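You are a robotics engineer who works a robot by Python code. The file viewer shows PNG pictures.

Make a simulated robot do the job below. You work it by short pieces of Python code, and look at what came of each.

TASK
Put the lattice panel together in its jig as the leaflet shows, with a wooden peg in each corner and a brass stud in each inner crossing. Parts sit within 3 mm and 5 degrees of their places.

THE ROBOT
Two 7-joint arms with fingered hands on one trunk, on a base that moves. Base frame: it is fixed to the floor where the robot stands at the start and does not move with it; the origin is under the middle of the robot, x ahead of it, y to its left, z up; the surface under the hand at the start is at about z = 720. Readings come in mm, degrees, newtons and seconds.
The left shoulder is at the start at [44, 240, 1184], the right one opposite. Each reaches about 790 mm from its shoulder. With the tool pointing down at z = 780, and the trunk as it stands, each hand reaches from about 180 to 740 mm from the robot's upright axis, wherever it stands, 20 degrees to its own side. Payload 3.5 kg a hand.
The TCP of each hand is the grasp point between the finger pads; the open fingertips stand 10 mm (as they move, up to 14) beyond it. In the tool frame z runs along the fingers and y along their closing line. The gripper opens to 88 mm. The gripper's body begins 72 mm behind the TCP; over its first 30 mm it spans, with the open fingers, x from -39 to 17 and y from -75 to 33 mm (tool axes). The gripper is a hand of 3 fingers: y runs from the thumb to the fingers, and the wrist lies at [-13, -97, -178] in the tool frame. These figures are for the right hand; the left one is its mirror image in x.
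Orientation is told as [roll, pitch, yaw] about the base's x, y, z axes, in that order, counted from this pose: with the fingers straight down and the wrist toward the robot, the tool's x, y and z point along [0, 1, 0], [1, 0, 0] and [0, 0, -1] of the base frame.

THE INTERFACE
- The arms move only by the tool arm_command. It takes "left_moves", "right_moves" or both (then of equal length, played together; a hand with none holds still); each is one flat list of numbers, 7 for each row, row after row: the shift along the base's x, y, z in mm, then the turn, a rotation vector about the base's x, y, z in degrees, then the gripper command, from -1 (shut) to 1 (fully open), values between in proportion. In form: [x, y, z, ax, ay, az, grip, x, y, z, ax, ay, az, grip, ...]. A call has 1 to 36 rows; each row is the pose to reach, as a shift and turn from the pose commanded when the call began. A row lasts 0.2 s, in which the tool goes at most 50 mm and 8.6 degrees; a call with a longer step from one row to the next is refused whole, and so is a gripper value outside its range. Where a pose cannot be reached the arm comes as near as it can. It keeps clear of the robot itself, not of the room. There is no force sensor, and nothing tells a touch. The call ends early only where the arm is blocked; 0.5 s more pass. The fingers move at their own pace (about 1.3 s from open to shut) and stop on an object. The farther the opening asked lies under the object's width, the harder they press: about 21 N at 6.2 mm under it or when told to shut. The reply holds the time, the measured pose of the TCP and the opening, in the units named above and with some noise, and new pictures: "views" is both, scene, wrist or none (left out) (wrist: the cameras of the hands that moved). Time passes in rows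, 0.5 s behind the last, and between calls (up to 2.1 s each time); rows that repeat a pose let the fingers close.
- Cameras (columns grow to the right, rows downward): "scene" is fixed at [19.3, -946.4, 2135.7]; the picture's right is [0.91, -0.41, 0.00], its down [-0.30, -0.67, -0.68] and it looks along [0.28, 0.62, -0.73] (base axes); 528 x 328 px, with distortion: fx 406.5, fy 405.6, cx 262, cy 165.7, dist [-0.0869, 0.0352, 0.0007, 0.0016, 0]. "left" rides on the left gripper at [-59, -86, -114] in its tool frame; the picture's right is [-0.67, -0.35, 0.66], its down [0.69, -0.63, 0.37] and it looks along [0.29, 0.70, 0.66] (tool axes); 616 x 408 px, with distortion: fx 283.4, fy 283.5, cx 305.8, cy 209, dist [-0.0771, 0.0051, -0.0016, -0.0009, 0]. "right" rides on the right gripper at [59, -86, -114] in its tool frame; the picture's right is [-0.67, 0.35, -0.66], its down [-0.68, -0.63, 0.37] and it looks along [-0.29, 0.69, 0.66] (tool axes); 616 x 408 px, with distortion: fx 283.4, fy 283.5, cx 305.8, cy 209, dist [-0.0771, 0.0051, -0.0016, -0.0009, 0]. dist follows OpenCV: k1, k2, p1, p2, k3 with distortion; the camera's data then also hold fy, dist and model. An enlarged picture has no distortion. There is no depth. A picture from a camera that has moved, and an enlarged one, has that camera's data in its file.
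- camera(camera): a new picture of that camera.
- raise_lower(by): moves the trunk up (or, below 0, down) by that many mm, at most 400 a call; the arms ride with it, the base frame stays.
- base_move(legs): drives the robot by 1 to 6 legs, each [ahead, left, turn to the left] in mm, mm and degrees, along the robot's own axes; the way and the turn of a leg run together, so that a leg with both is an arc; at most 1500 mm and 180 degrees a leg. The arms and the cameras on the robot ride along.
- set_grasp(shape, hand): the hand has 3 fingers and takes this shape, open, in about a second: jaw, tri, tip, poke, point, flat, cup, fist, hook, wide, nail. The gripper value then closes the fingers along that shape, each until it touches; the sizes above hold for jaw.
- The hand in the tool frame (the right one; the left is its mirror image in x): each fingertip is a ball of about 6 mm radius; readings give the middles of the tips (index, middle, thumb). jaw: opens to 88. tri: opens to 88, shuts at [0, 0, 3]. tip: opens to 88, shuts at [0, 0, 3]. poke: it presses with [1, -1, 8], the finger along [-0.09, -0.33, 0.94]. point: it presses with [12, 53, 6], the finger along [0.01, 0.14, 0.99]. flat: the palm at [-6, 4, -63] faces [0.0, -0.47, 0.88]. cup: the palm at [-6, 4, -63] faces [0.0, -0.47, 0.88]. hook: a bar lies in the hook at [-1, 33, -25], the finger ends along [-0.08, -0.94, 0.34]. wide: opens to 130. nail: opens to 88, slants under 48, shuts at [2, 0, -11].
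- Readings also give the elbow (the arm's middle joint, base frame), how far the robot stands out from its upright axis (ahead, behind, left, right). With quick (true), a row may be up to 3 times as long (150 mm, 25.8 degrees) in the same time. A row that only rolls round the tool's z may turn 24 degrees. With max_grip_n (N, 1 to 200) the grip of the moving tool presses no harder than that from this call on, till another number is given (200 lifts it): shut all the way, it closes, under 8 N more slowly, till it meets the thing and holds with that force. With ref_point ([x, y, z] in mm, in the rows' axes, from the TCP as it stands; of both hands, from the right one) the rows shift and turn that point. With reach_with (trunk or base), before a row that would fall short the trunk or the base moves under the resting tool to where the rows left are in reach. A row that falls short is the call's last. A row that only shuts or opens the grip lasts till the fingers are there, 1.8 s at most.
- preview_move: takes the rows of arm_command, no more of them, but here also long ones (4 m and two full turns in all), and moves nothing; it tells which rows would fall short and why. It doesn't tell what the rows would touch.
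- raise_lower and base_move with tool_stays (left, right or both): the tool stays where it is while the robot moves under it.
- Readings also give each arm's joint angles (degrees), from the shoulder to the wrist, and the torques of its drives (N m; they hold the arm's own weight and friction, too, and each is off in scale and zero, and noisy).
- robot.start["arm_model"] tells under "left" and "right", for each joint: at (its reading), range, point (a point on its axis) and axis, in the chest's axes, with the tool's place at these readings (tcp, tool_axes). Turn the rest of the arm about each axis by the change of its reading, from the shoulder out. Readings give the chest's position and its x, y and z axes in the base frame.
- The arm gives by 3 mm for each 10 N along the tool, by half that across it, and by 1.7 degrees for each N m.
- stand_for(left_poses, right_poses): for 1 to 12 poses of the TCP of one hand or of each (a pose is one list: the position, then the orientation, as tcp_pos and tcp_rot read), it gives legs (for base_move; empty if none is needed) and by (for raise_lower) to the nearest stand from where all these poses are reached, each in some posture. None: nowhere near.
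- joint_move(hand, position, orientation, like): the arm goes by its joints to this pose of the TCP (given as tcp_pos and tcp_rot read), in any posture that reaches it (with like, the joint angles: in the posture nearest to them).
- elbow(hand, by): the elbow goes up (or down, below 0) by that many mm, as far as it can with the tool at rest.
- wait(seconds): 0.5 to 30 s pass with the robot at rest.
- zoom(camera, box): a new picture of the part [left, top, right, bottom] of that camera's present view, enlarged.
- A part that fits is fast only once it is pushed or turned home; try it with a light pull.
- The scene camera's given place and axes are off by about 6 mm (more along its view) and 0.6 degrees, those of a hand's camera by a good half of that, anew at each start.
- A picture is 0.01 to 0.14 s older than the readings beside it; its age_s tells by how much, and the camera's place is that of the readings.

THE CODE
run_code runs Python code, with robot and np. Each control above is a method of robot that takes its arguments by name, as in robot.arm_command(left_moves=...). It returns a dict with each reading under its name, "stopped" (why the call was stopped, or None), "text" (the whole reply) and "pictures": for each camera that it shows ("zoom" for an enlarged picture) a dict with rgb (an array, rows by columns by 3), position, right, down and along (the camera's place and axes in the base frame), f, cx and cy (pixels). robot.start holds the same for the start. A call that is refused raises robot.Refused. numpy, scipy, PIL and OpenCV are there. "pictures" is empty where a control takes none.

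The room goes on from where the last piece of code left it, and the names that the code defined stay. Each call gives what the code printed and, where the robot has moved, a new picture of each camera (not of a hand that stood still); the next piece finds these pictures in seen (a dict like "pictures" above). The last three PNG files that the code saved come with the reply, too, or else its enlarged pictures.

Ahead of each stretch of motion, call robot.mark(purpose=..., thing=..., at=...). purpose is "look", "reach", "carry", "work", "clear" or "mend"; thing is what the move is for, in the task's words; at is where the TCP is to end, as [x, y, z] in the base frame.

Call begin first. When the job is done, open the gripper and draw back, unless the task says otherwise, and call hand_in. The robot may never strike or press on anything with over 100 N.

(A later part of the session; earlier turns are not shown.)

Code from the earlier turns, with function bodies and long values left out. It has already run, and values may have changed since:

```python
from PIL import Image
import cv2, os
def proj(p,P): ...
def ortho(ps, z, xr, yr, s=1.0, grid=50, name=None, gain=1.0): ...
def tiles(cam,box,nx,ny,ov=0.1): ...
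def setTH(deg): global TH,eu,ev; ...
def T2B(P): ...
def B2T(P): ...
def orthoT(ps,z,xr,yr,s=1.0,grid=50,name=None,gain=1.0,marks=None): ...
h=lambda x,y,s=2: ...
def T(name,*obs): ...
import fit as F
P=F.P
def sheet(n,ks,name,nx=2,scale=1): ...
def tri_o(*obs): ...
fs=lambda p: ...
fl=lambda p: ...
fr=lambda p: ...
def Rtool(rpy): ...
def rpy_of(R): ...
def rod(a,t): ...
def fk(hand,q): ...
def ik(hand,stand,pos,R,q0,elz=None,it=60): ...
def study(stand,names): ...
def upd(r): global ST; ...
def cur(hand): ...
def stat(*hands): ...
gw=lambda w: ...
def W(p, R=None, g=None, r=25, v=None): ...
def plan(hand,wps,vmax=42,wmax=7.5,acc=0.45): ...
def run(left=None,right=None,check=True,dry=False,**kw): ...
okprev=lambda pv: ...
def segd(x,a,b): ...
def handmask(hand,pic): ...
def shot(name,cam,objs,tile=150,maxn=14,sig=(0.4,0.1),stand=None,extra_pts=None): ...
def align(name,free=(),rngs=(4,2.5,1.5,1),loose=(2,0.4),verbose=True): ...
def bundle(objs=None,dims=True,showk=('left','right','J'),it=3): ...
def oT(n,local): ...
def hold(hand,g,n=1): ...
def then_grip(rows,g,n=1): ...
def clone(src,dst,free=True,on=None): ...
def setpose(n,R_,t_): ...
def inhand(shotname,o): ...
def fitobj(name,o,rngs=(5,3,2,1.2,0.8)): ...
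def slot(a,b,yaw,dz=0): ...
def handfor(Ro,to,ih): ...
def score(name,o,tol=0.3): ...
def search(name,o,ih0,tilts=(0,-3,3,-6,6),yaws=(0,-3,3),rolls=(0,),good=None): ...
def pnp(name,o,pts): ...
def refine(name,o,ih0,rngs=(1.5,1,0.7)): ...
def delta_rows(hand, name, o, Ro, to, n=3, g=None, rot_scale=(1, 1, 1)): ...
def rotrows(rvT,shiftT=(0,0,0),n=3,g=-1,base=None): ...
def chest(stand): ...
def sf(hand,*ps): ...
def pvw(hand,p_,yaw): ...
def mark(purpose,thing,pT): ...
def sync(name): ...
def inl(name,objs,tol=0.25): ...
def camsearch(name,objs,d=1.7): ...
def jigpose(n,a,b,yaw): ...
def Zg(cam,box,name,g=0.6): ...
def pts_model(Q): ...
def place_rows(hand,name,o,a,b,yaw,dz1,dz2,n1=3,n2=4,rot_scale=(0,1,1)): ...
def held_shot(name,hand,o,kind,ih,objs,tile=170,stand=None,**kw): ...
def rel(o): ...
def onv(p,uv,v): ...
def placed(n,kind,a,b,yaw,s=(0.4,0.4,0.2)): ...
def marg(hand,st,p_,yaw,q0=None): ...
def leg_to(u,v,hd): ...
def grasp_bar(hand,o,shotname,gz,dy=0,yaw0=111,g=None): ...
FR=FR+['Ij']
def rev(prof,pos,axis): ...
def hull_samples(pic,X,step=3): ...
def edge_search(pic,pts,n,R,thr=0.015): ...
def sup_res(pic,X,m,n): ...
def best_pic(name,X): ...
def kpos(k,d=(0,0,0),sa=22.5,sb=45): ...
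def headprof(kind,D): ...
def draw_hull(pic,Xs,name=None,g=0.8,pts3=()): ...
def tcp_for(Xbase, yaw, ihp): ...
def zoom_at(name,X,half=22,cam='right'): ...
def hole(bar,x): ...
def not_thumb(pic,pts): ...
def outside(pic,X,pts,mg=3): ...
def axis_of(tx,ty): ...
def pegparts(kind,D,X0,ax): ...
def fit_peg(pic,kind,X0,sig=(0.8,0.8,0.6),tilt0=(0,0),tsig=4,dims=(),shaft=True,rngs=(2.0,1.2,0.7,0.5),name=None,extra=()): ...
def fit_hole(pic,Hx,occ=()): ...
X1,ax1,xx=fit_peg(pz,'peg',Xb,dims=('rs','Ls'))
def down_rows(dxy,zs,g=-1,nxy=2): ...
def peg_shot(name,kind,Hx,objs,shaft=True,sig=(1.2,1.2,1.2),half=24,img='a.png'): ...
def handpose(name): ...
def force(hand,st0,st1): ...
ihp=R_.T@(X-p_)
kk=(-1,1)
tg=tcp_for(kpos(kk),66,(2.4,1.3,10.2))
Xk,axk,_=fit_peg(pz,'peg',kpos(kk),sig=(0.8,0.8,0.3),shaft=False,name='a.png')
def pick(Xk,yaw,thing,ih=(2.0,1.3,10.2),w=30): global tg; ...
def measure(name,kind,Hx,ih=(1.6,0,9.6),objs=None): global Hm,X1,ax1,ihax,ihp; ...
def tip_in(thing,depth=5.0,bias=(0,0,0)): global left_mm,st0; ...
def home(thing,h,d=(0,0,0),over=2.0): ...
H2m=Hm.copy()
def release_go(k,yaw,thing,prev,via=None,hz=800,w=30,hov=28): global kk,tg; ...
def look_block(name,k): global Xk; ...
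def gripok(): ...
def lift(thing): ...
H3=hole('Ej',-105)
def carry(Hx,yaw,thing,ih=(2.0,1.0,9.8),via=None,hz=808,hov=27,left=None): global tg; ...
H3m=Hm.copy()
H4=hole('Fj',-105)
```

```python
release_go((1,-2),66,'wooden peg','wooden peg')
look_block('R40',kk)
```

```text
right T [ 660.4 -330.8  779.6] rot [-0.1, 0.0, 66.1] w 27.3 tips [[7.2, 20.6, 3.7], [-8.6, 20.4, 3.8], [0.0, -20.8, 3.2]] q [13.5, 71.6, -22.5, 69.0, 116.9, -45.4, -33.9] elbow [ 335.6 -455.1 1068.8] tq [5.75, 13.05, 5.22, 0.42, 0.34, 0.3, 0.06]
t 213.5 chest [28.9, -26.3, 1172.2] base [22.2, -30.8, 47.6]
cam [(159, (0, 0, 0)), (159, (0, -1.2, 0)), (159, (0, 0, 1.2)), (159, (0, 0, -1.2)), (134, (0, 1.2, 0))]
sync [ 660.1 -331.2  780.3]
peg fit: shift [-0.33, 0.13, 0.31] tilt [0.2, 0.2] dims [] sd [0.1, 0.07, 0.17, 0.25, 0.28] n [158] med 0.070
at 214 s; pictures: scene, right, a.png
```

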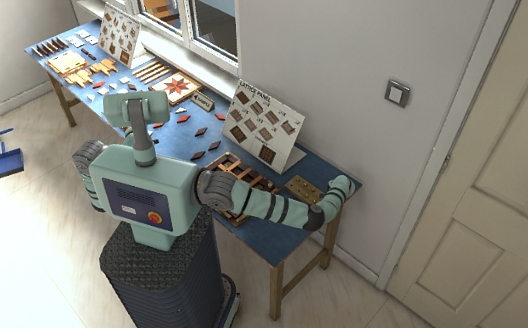

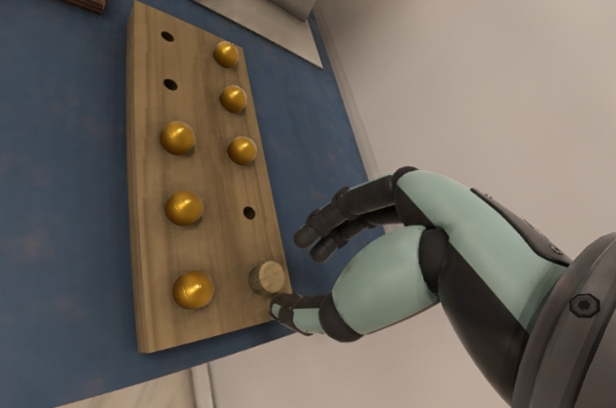

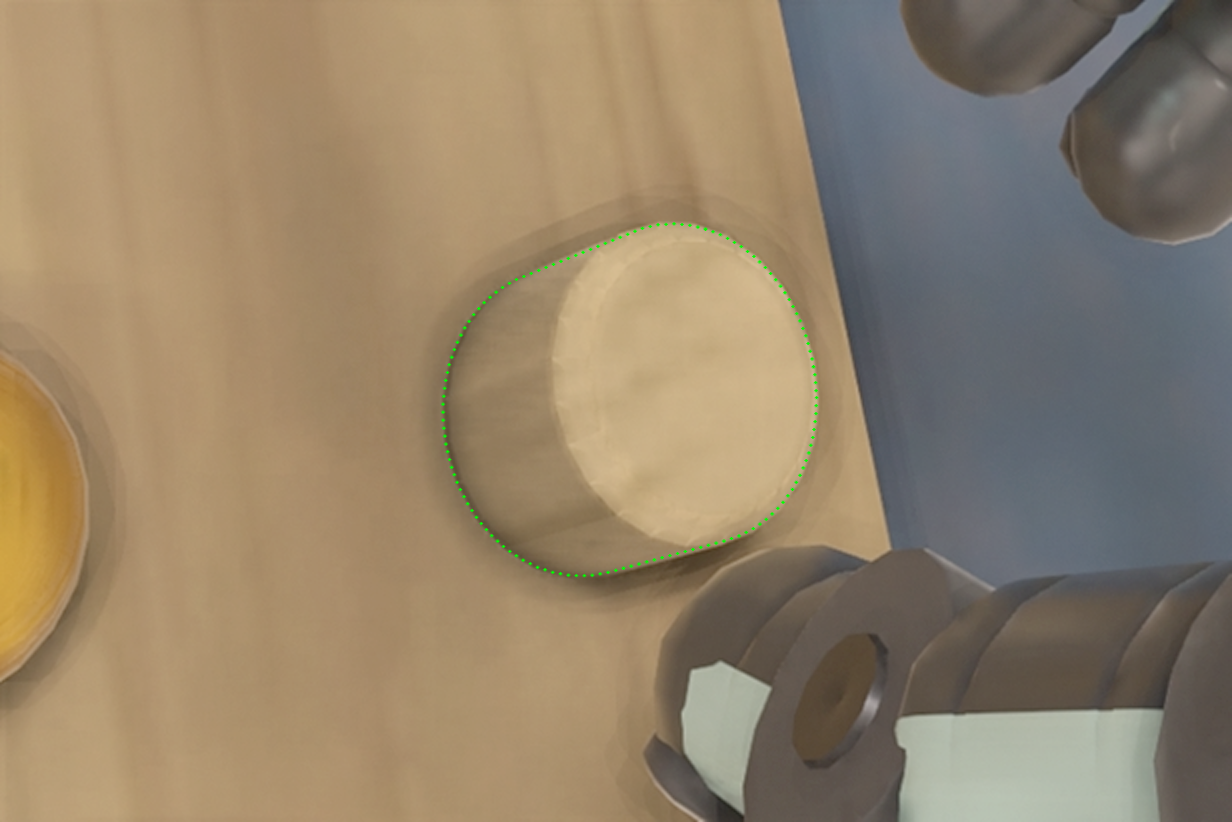

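```python
pick(np.r_[Xk[:2],kpos(kk)[2]],66,'wooden peg',ih=(2.2,1.6,10.8))
if gripok(): lift('wooden peg')
pz=robot.zoom(camera='right',box=[235,225,360,330])
for yw in (80,90,100): print(yw,pvw('right',tcp_for(H4+[0,0,27],yw,(2.4,1.3,10)),yw),'|',pvw('right',tcp_for(H4+[0,0,45],yw,(2.4,1.3,10)),yw))
```

```text
right T [ 660.1 -327.9  754.6] rot [-0.1, 0.0, 66.1] w 11.7 tips [[7.5, 10.1, 4.2], [-8.6, 10.7, 4.3], [0.2, -15.5, 3.2]] q [14.4, 67.7, -22.7, 65.1, 116.0, -45.0, -37.4] elbow [ 333.6 -445.2 1050.4] tq [5.42, 12.04, 4.89, 0.24, 0.33, 0.19, -0.02]
t 215.7 chest [28.9, -26.1, 1172.2] base [22.2, -30.8, 47.6]
right T [ 658.9 -327.9  779.2] rot [-0.2, 0.0, 66.1] w 9.6 tips [[6.9, 9.8, 4.2], [-7.1, 11.8, 4.0], [-0.2, -13.8, 2.7]] q [13.0, 71.7, -22.1, 69.7, 116.3, -45.3, -33.4] elbow [ 334.1 -454.3 1066.2] tq [6.26, 12.05, 5.16, 0.09, 0.43, 0.17, 0.0]
t 217.2 chest [28.8, -26.4, 1172.2] base [22.2, -30.8, 47.6]
80 every row is in reach | every row is in reach
90 every row is in reach | every row is in reach
100 every row is in reach | every row is in reach
at 217 s; pictures: scene, right, 926_zoom.png
```

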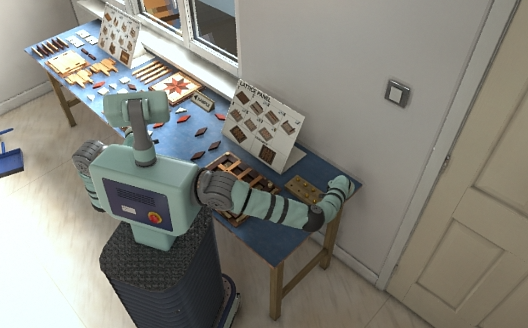

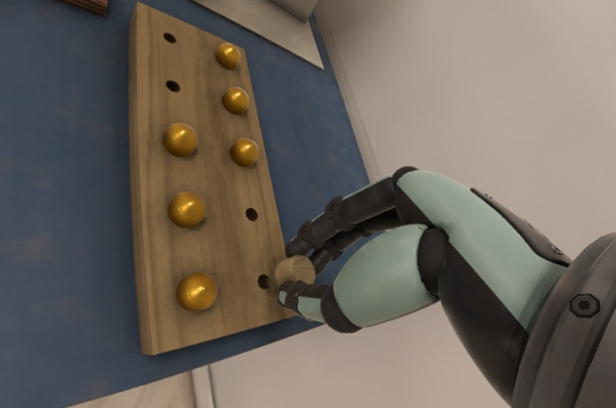

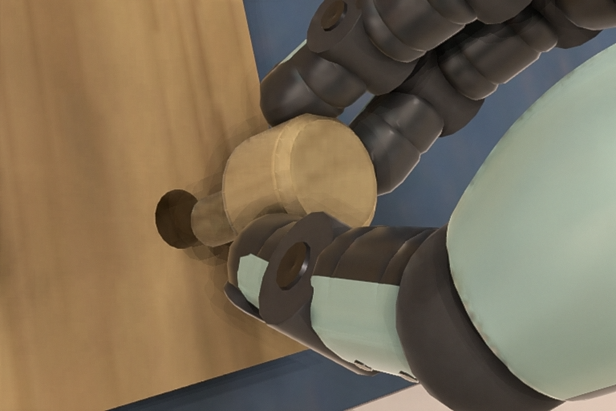

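```python
carry(H4,95,'wooden peg',ih=(1.3,0.3,11),hz=804)
measure('R41','peg',H4,ih=(1.3,0.3,11)); print('sync',B2T(cur('right')[0]),'target',tg)
```

```text
right T [327.2 -89.6 793.5] rot [0.4, -0.3, 94.9] w 7.6 tips [[8.0, 9.3, 4.3], [-7.1, 11.8, 4.0], [1.0, -13.4, 3.4]] q [-3.9, 61.5, -34.9, 139.5, 46.3, -58.0, 27.5] elbow [ 259.6 -465.5 1012.7] tq [2.49, 6.43, 3.26, 3.08, 0.17, 0.37, 0.03]
t 220.8 chest [27.1, -26.2, 1172.8] base [22.2, -30.8, 47.6]
cam [(499, (0, 0, 0)), (499, (0, 0, -1.2)), (496, (1.2, 0, 0)), (491, (0, 0, 1.2)), (455, (-1.2, 0, 0))]
peg fit: shift [-0.26, -0.05, -0.3] tilt [1.0, -1.4] dims [] sd [0.13, 0.22, 0.29, 0.28, 0.18] n [123, 53] med 0.053
hole shift [-0.23, -0.25, 0.0] 91
ihp [ 1.5  0.2 11.3] axis T [ -2.9  -0.7 100. ] tip-hole [ 1.1 -1.5 11.8] base-hole [ 0.7 -1.7 28.8]
sync [328.3 -91.  793.3] target [327.5 -89.1 791.2]
at 221 s; pictures: scene, right, a.png
```

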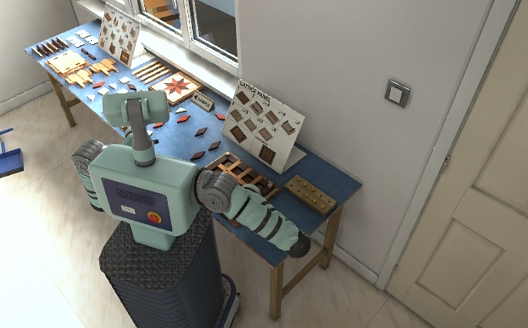

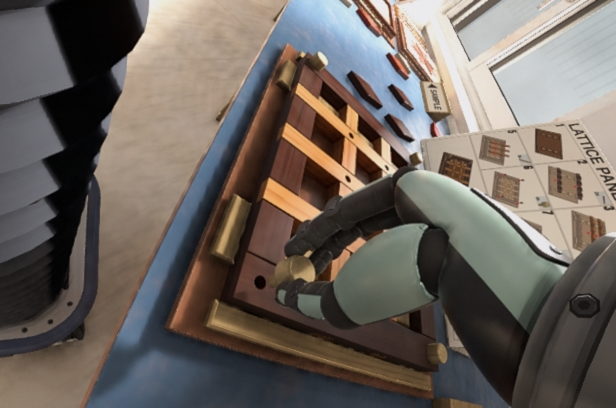

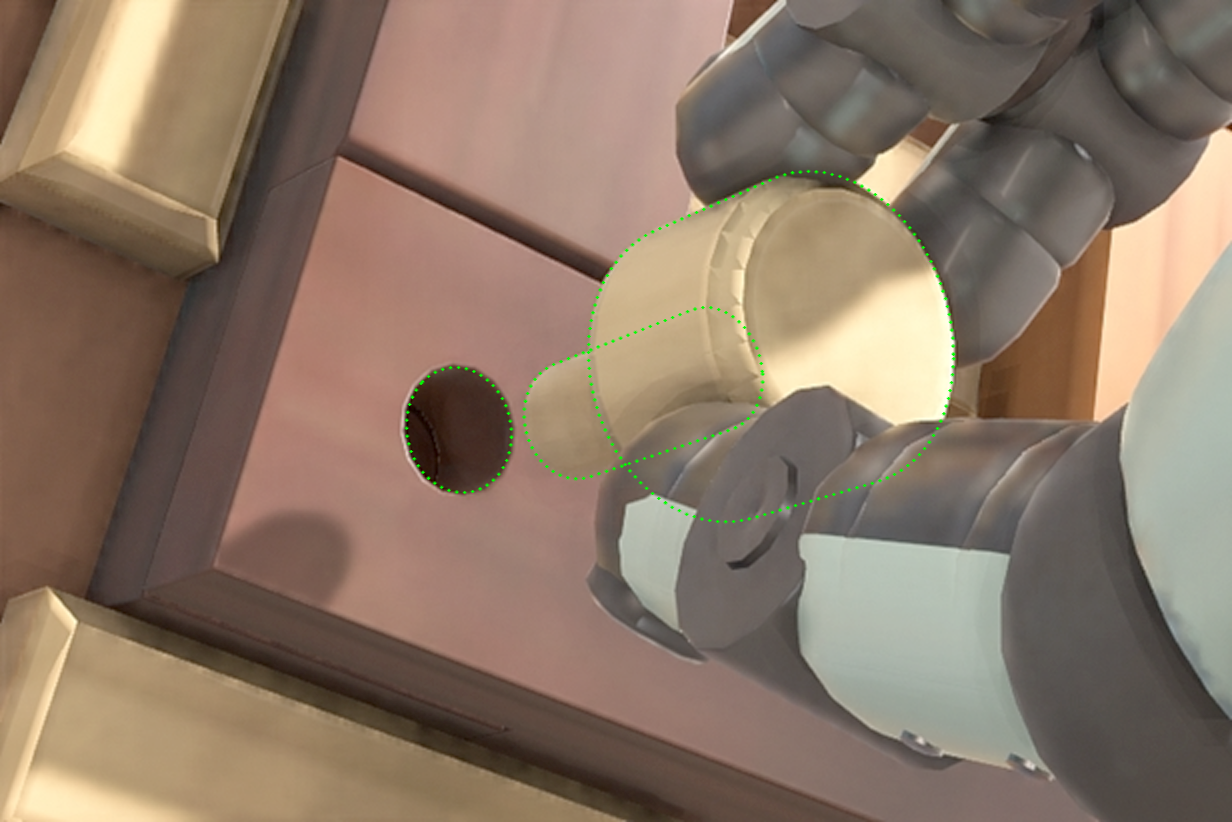

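```python
tip_in('wooden peg',bias=(0,0.1,0))
pz,X,ax=peg_shot('R42','peg',Hm,['J']+FR,shaft=False,sig=(0.8,0.8,0.8))
```

```text
right T [325.9 -89.  774.6] rot [0.1, -0.1, 94.9] w 7.6 tips [[8.0, 9.3, 4.3], [-7.1, 11.8, 4.0], [1.0, -13.4, 3.4]] q [-4.1, 59.2, -36.6, 136.7, 43.8, -56.9, 25.8] elbow [ 252.6 -463.6 1000.2] tq [2.33, 5.6, 3.36, 3.25, 0.09, 0.32, 0.0]
t 222.3 chest [27.1, -26.2, 1172.8] base [22.2, -30.8, 47.6]
force [ 0.2 -1.7  1. ]
cam [(453, (0, 0, 0)), (443, (1.2, 0, 0)), (429, (-1.2, 0, 0)), (425, (0, -1.2, 0)), (416, (0, 0, 1.2))]
peg fit: shift [-0.11, -0.22, 0.11] tilt [-0.8, -1.9] dims [] sd [0.17, 0.34, 0.31, 1.48, 0.75] n [130] med 0.039
base - hole [-0.44, -0.21, 11.27] in hand [1.6, -0.1, 11.2]
at 222 s; pictures: scene, right, a.png
```

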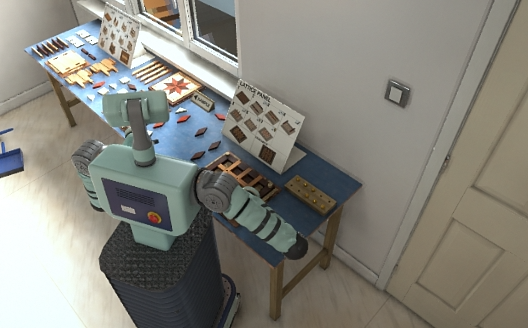

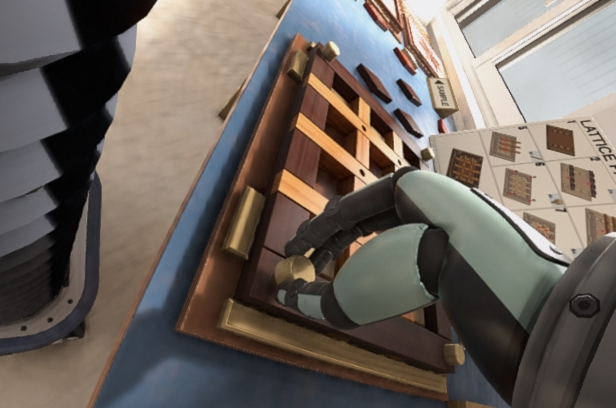

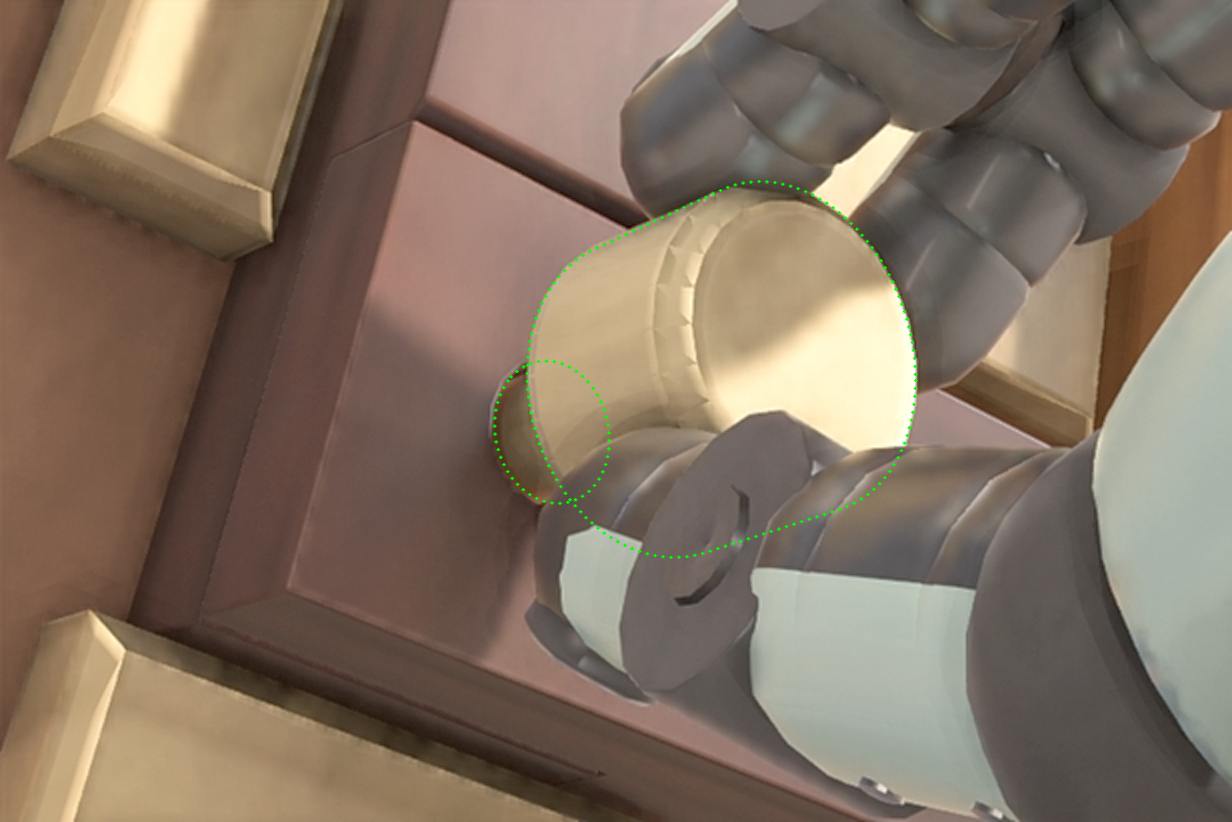

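```python
home('wooden peg',11.3,(0.4,0.2,0))
pz,X,ax=peg_shot('R43','peg',Hm,['J']+FR,shaft=False,sig=(0.8,0.8,1.2)); H4m=Hm.copy()
```

```text
right T [327.7 -88.1 763.3] rot [0.1, -0.2, 94.9] w 7.5 tips [[6.7, 9.9, 3.6], [-7.1, 11.8, 4.0], [1.0, -13.4, 3.4]] q [-4.4, 58.4, -37.4, 134.7, 42.5, -54.9, 24.3] elbow [ 254.1 -461.   996.9] tq [1.01, 6.03, 2.44, 1.8, 0.23, -0.11, -0.04]
t 223.7 chest [26.8, -26.2, 1172.9] base [22.2, -30.8, 47.6]
force [ 0.7 -0.8  5.2]
cam [(402, (0, -1.2, 0)), (401, (1.2, -1.2, 0)), (396, (-1.2, -1.2, 0)), (394, (0, 0, 0)), (391, (0, 1.2, 0))]
peg fit: shift [0.09, 0.37, 0.11] tilt [1.9, 1.2] dims [] sd [0.22, 0.41, 0.38, 1.52, 1.2] n [128] med 0.024
base - hole [-0.43, -0.51, 0.8] in hand [1.6, 0.6, 11.2]
at 224 s; pictures: scene, right, a.png
```

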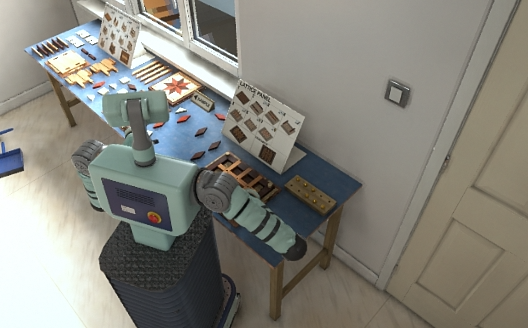

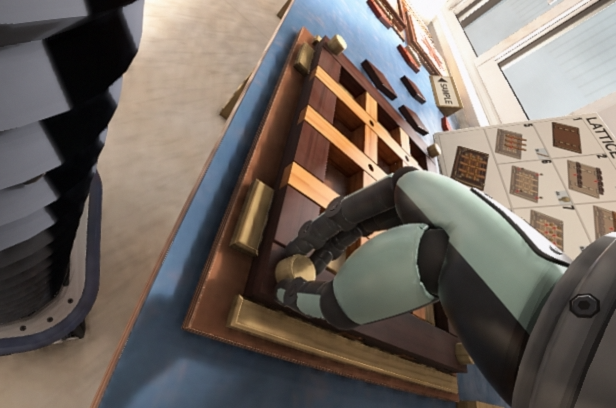

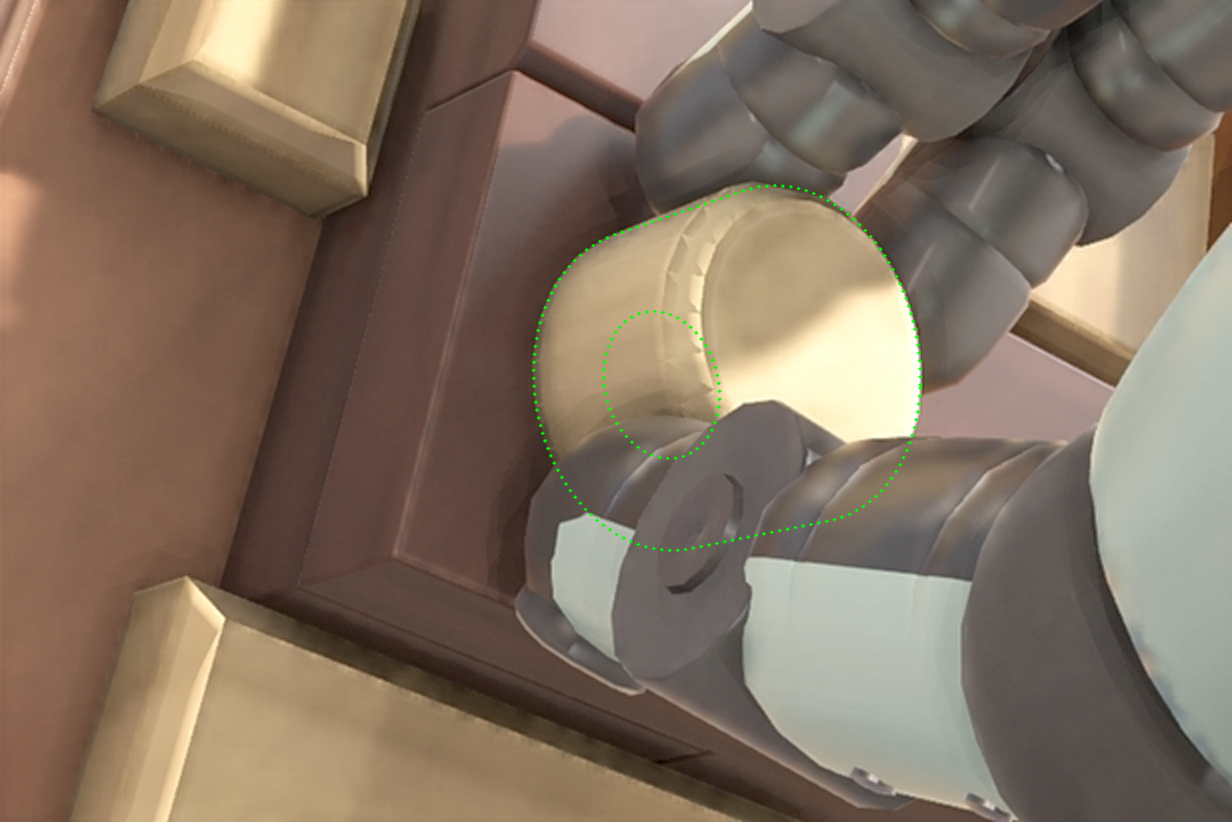

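```python
release_go((-1,0),66,'brass stud','wooden peg',hz=797)
look_block('R44',kk)
```

```text
right T [ 614.8 -241.4  780.3] rot [0.2, 0.1, 65.9] w 31.3 tips [[6.9, 20.9, 3.2], [-7.5, 20.7, 2.9], [0.3, -21.5, 2.3]] q [12.8, 74.8, -30.0, 90.8, 89.3, -35.3, -1.5] elbow [ 332.5 -462.  1079.9] tq [5.49, 11.66, 5.35, 0.53, 0.25, 0.45, -0.03]
t 227.8 chest [27.5, -26.5, 1172.4] base [22.2, -30.8, 47.6]
cam [(134, (0, 0, 0)), (134, (0, 1.2, 0)), (133, (0, 0, 1.2)), (110, (1.2, 0, 0)), (101, (0, 0, -1.2))]
sync [ 614.3 -241.9  781.5]
peg fit: shift [0.07, 0.24, -0.14] tilt [0.1, 0.1] dims [] sd [0.11, 0.07, 0.18, 0.28, 0.29] n [157] med 0.109
at 228 s; pictures: scene, right, a.png
```

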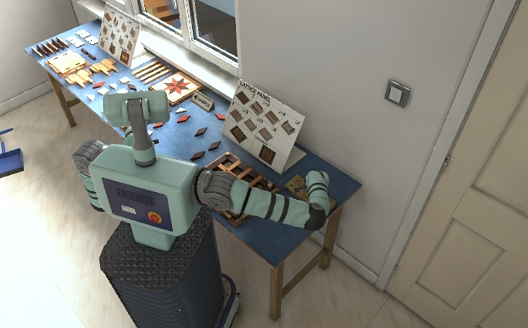

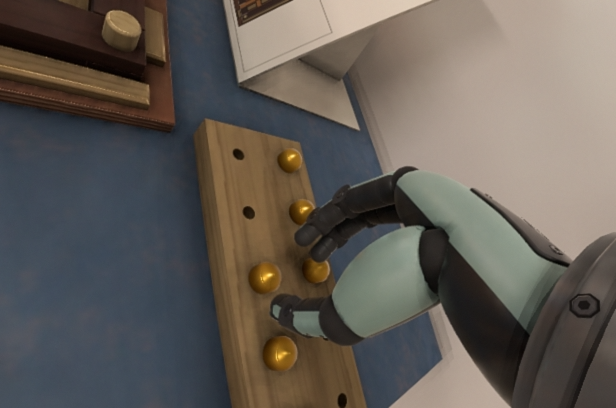

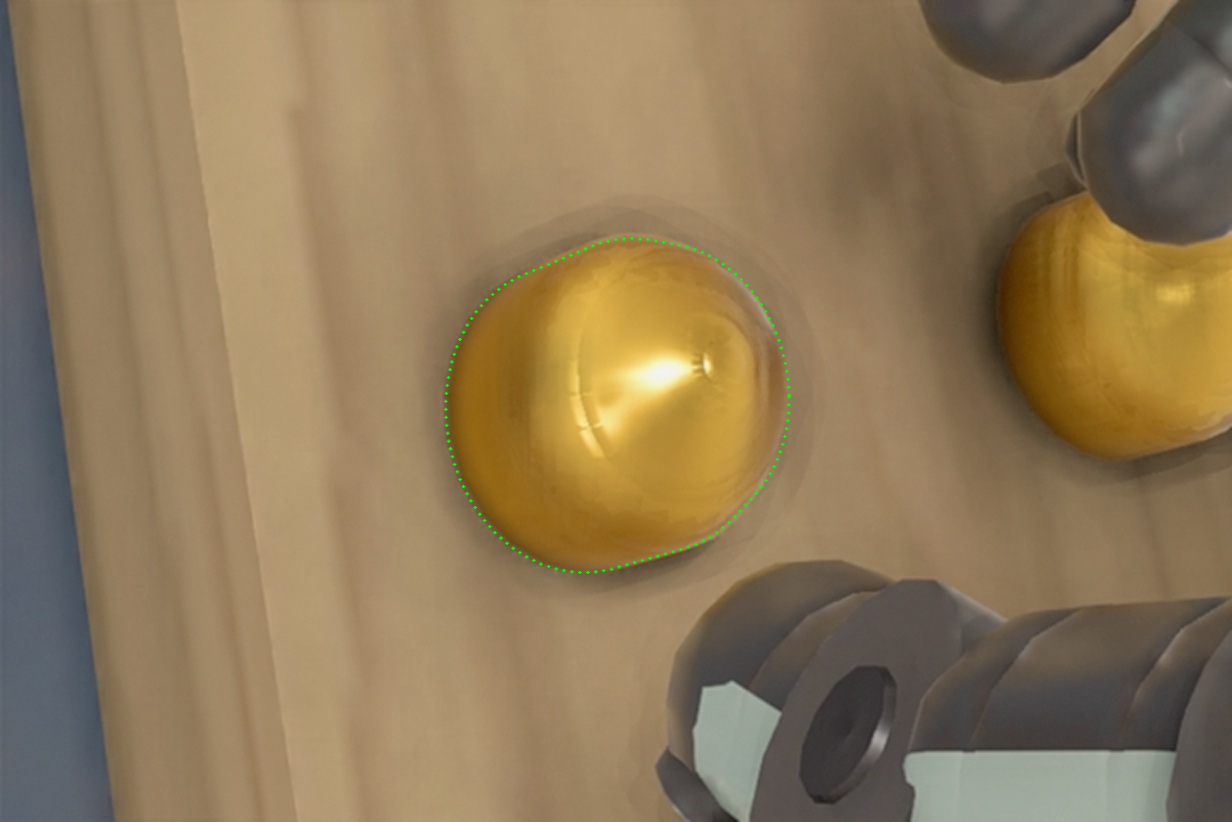

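```python
pick(np.r_[Xk[:2],kpos(kk)[2]],66,'brass stud',ih=(2.1,1.7,10.2))
pz=robot.zoom(camera='right',box=[235,225,360,330]); print(gripok())
```

```text
right T [ 613.4 -239.3  752.3] rot [0.2, 0.1, 66.4] w 12.7 tips [[7.3, 11.3, 4.2], [-8.4, 10.0, 3.1], [0.1, -13.6, 2.0]] q [13.5, 70.7, -31.3, 86.7, 88.7, -34.2, -5.8] elbow [ 335.  -452.8 1057.5] tq [5.35, 10.55, 5.06, 0.41, 0.12, 0.21, 0.02]
t 230.3 chest [27.4, -26.2, 1172.4] base [22.2, -30.8, 47.6]
True
at 230 s; pictures: scene, right, 978_zoom.png
```

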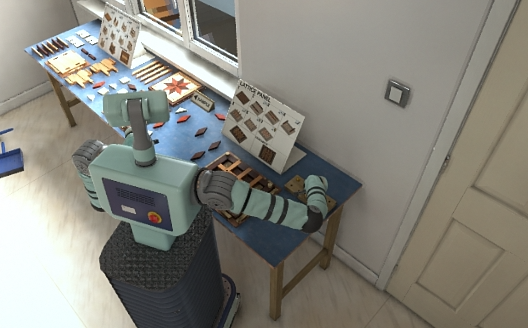

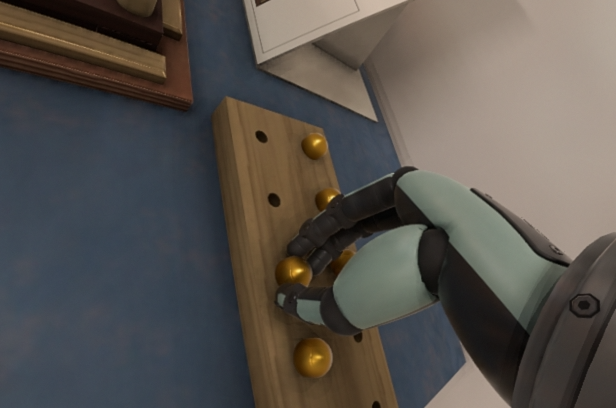

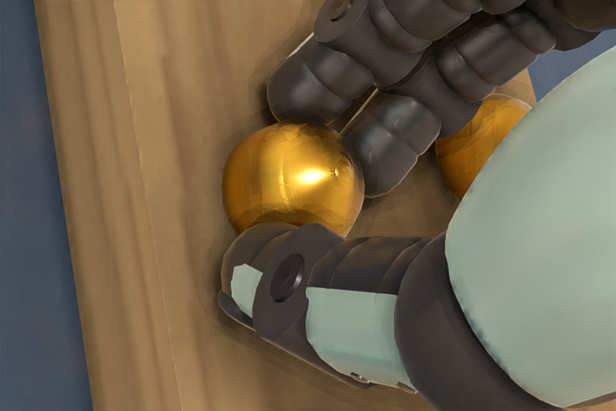

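```python
lift('brass stud')
pz=robot.zoom(camera='right',box=[235,225,360,330])
```

```text
right T [ 613.6 -239.1  778. ] rot [0.1, 0.1, 66.4] w 11.8 tips [[7.1, 9.3, 2.7], [-7.3, 9.6, 2.9], [0.1, -13.6, 2.0]] q [13.2, 74.3, -30.3, 90.4, 89.3, -35.5, -2.3] elbow [ 332.9 -460.7 1076.8] tq [6.43, 11.62, 5.85, 0.48, 0.31, 0.35, -0.04]
t 231.8 chest [27.4, -26.4, 1172.4] base [22.2, -30.8, 47.6]
at 232 s; pictures: scene, right, 982_zoom.png
```

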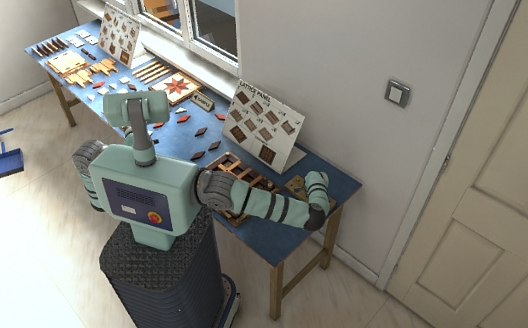

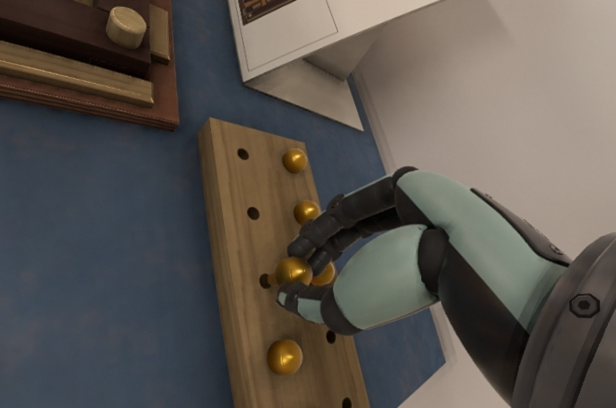

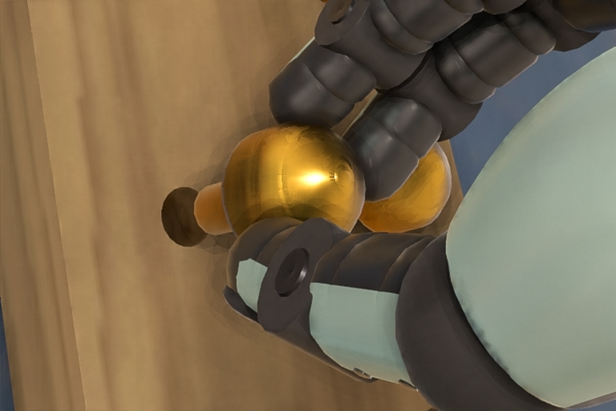

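```python
SH_={}
Hs=hole('Gj',35); print(B2T(Hs))
carry(Hs,66,'brass stud',ih=(1.4,0.0,9.8),hz=808)
measure('R45','stud',Hs,ih=(1.4,0.0,9.8)); print('sync',B2T(cur('right')[0]),'target',tg)
```

```text
[465.8 122.1 753.2]
right T [467.5 123.2 790.3] rot [-0.1, 0.0, 65.8] w 12.0 tips [[7.1, 9.3, 2.7], [-7.3, 9.6, 2.9], [0.1, -13.6, 2.0]] q [37.0, 27.7, -46.8, 103.1, 41.7, -85.8, 67.5] elbow [ 365.3 -237.7  940.2] tq [8.87, 1.68, 4.28, 3.22, -0.18, 0.15, 0.07]
t 235.0 chest [28.2, -23.6, 1170.1] base [22.2, -30.8, 47.6]
cam [(356, (0, 0, 0)), (356, (0, 0, 1.2)), (356, (0, 0, -1.2)), (352, (-1.2, 0, 0)), (265, (1.2, 0, 0))]
peg fit: shift [0.69, 0.55, -2.0] tilt [4.0, -2.6] dims [] sd [0.25, 0.15, 0.34, 0.24, 0.25] n [109, 51] med 0.056
hole shift [-0.07, 0.04, 0.0] 91
ihp [ 1.3  0.9 11.8] axis T [-6.8 -4.9 99.7] tip-hole [2.8 1.1 9.6] base-hole [ 1.6  0.2 26.5]
sync [467.6 120.9 791.6] target [466.8 121.1 790. ]
at 235 s; pictures: scene, right, a.png
```

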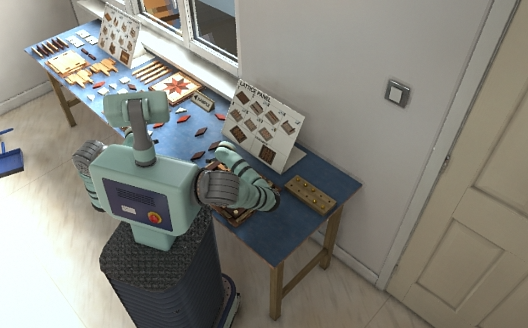

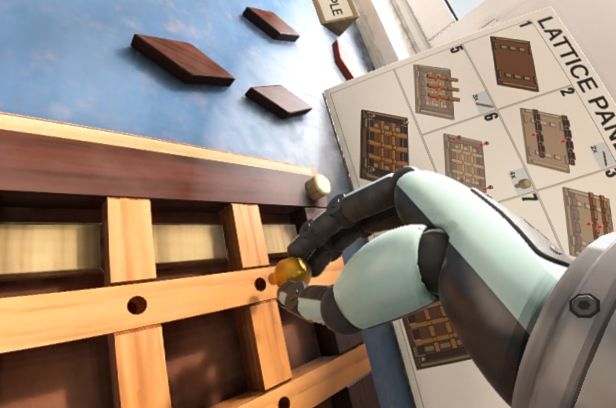

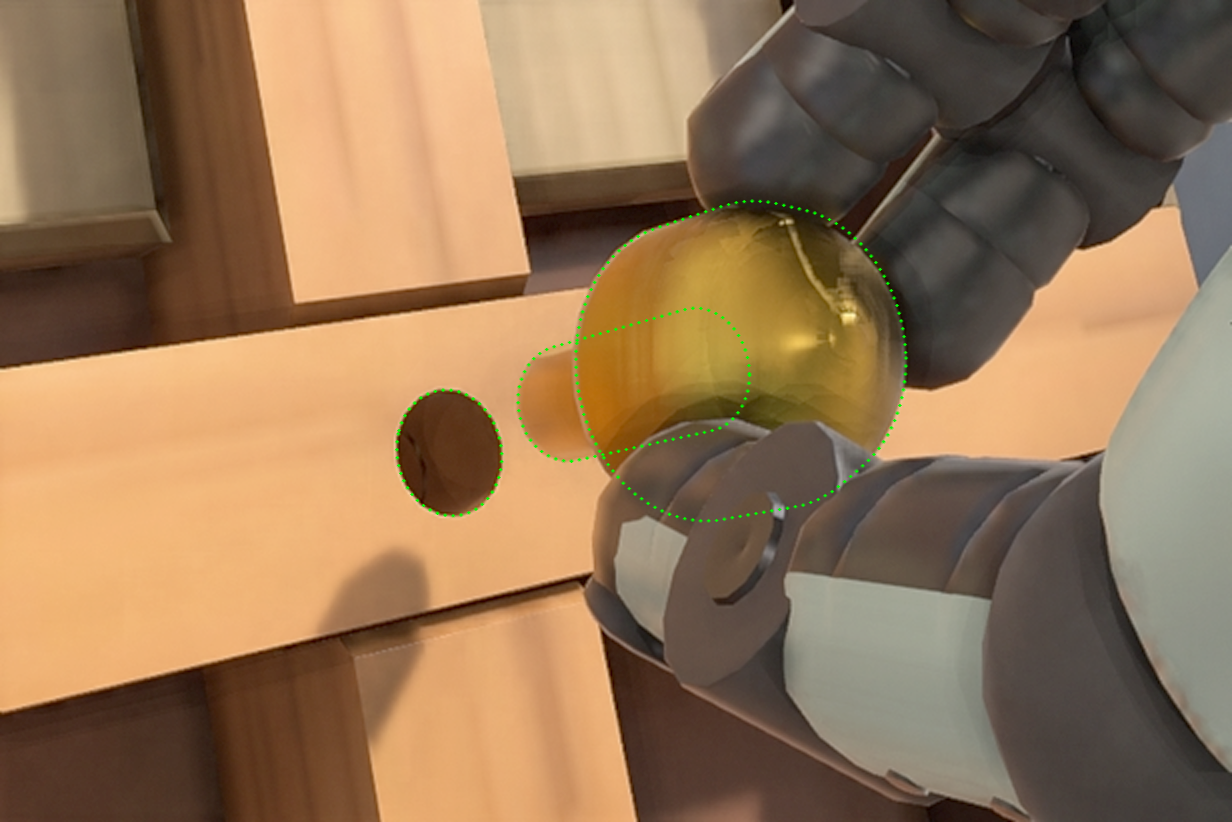

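```python
pa=pz['pictures']['zoom']; pb=robot.zoom(camera='right',box=[235,225,360,330])['pictures']['zoom']
A=pa['rgb'][90:290,170:400]; B=pb['rgb'][90:290,170:400]
up=lambda a:cv2.resize(a,None,fx=2.6,fy=2.6,interpolation=cv2.INTER_CUBIC)
A,B=up(A),up(B); ea=cv2.Canny(cv2.GaussianBlur(A,(0,0),2),12,30); C=B.copy(); C[ea>0]=(0,255,0)
Image.fromarray(np.vstack([np.hstack([A,B]),np.hstack([C,C*0])])).save('a.png')
pk=F.fixed('R44')[-1]
X,ax,x=fit_peg(pk,'stud',kpos((-1,0)),sig=(0.6,0.6,0.05),tsig=0.1,shaft=False,dims=('r0','r1','r2','r3'),name='b.png')
```

```text
peg fit: shift [0.29, 0.31, 0.0] tilt [-0.0, -0.0] dims [9.48, 9.2, 7.46, 5.58] sd [0.08, 0.05, 0.05, 0.1, 0.1, 0.05, 0.06, 0.1, 0.11] n [157] med 0.061
at 235 s; pictures: a.png, b.png
```

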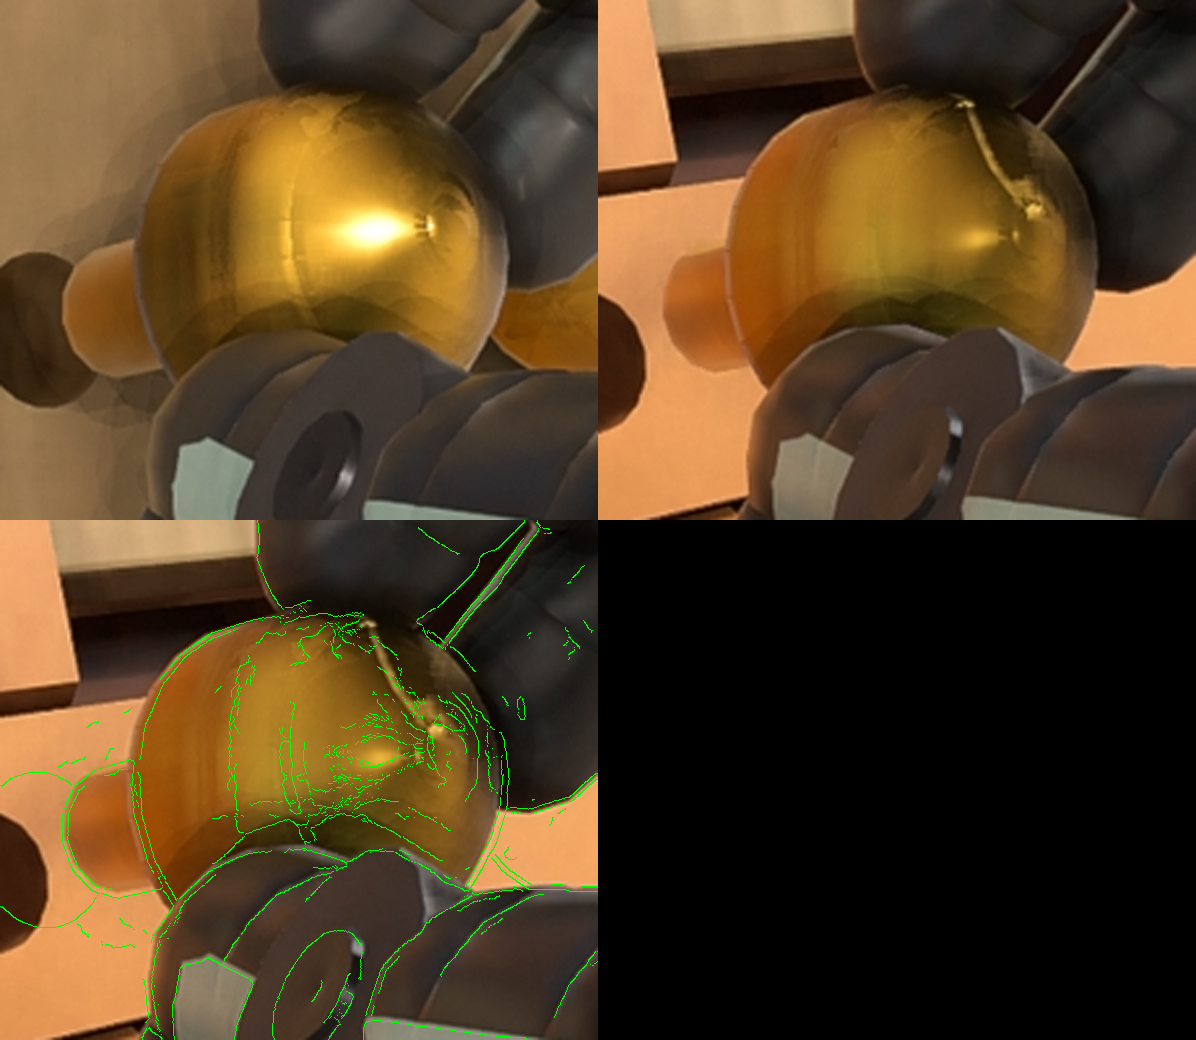

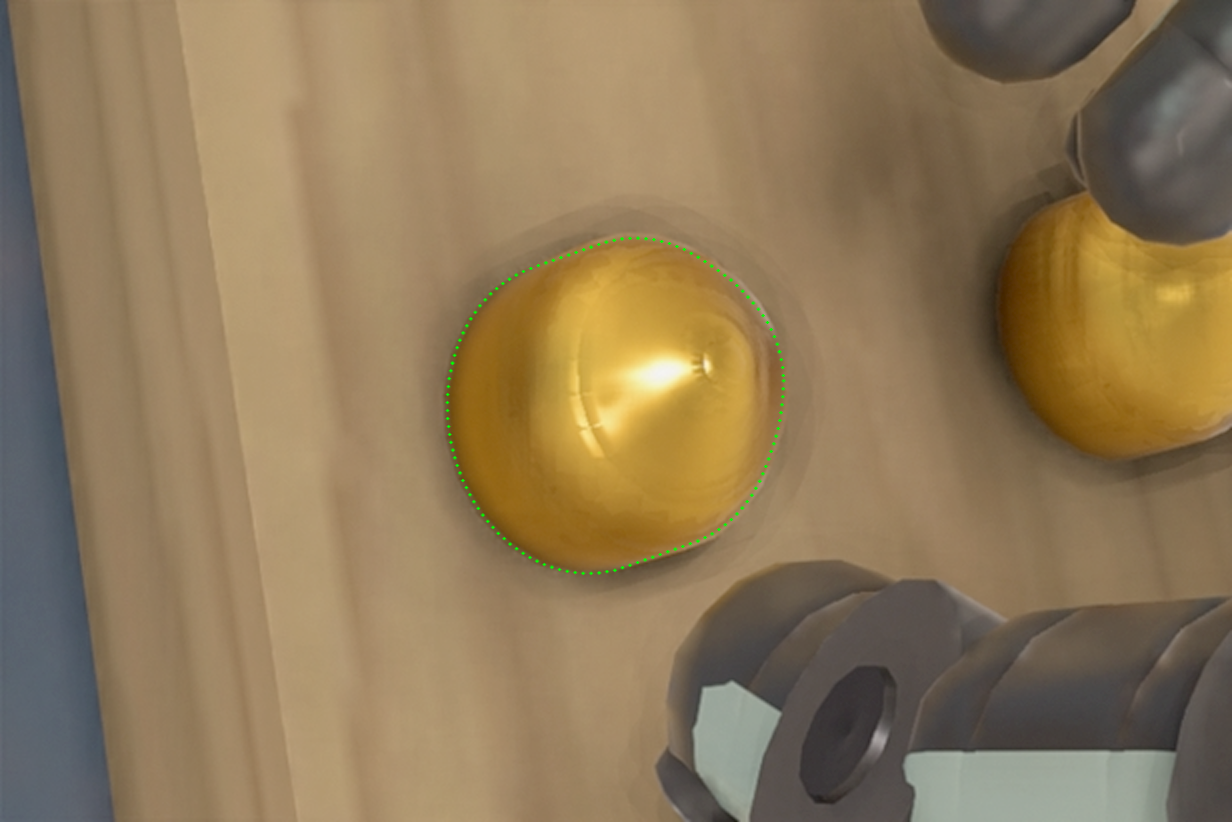

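```python
def ortho_at(pic,X,half=20,ppm=15):
    g=(np.arange(2*half*ppm)-half*ppm+0.5)/ppm
    U,V=np.meshgrid(g,-g); pts=X+np.stack([U.ravel(),V.ravel(),0*U.ravel()],1)@np.array([T2B([1,0,0]),T2B([0,1,0]),[0,0,1]])
    q=proj(pic,pts).astype(np.float32); return cv2.remap(pic['rgb'],q[:,0].reshape(U.shape),q[:,1].reshape(U.shape),cv2.INTER_CUBIC)
ims=[]
for nm,Hh in [('R33',H2m),('R37',H3m),('R41',H4m),('R45',Hm)]:
    im=ortho_at(F.fixed(nm)[-1],Hh+T2B([-4,-8,0])).copy()
    for k in range(0,600,75): im[k,::4]=(0,255,0); im[::4,k]=(0,255,0)
    ims.append(im)
Image.fromarray(np.vstack([np.hstack(ims[:2]),np.hstack(ims[2:])])).save('a.png')
```

```text
at 235 s; pictures: a.png
```

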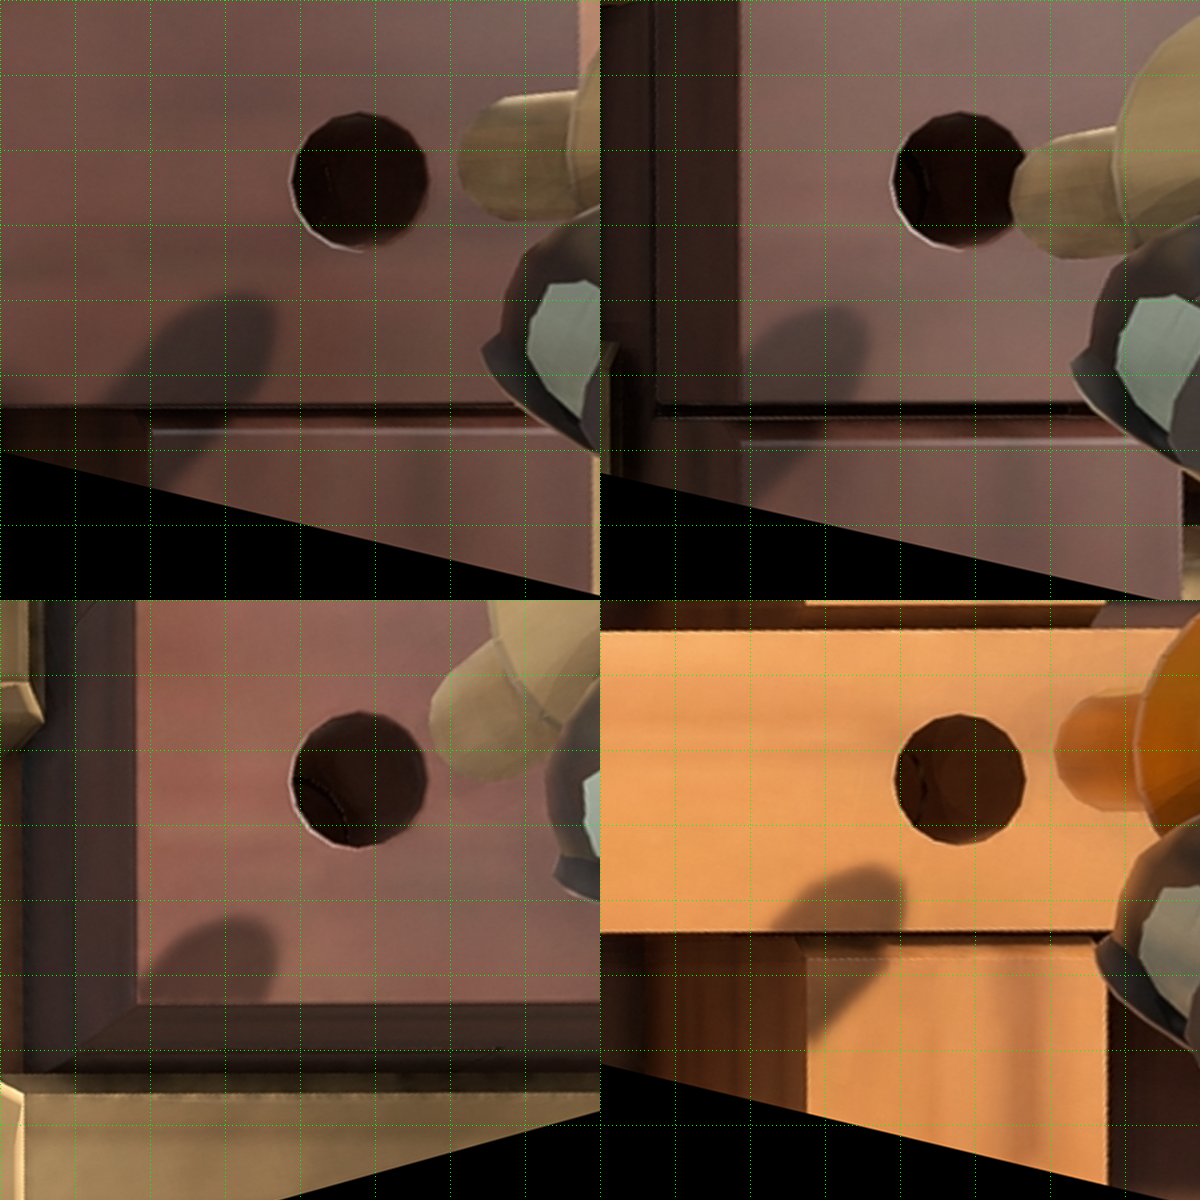

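```python
def slide_los(name,dz):
    global X1,ihp
    C=F.campose(P,name)[0]; tip=X1-17*ax1; l=(C-tip)/(C-tip)[2]; X1=X1+l*dz
    p_,R_=handpose(name); ihp=R_.T@(X1-p_); print('ihp',ihp.round(1),'tip-hole',B2T(X1-17*ax1-Hm).round(2),'base-hole',B2T(X1-Hm).round(2))
slide_los('R45',0.67)
tip_in('brass stud')
pz,X,ax=peg_shot('R46','stud',Hm,['J']+FR,shaft=False,sig=(0.6,0.6,0.3))
```

```text
ihp [ 1.6  0.5 11.1] tip-hole [ 2.3  1.  10.3] base-hole [ 1.1  0.2 27.2]
right T [464.7 121.2 775.6] rot [-0.1, 0.0, 65.8] w 12.0 tips [[7.1, 9.3, 2.7], [-7.3, 9.6, 2.9], [0.1, -13.6, 2.0]] q [35.9, 27.4, -47.8, 101.7, 39.3, -83.1, 66.9] elbow [ 361.  -242.1  936.7] tq [9.32, 1.19, 4.37, 3.05, -0.21, 0.18, 0.05]
t 236.3 chest [28.2, -23.5, 1170.1] base [22.2, -30.8, 47.6]
force [-1.1 -2.2  1.1]
cam [(320, (0, 0, 0)), (320, (0, 0, 1.2)), (320, (0, 0, -1.2)), (267, (-1.2, 0, 0)), (247, (1.2, 0, 0))]
peg fit: shift [-0.18, 0.07, -0.0] tilt [10.5, -1.3] dims [] sd [0.27, 0.16, 0.23, 1.04, 2.25] n [118] med 0.072
base - hole [-1.69, -1.22, 12.18] in hand [1.8, 0.4, 11.1]
at 236 s; pictures: scene, right, a.png
```

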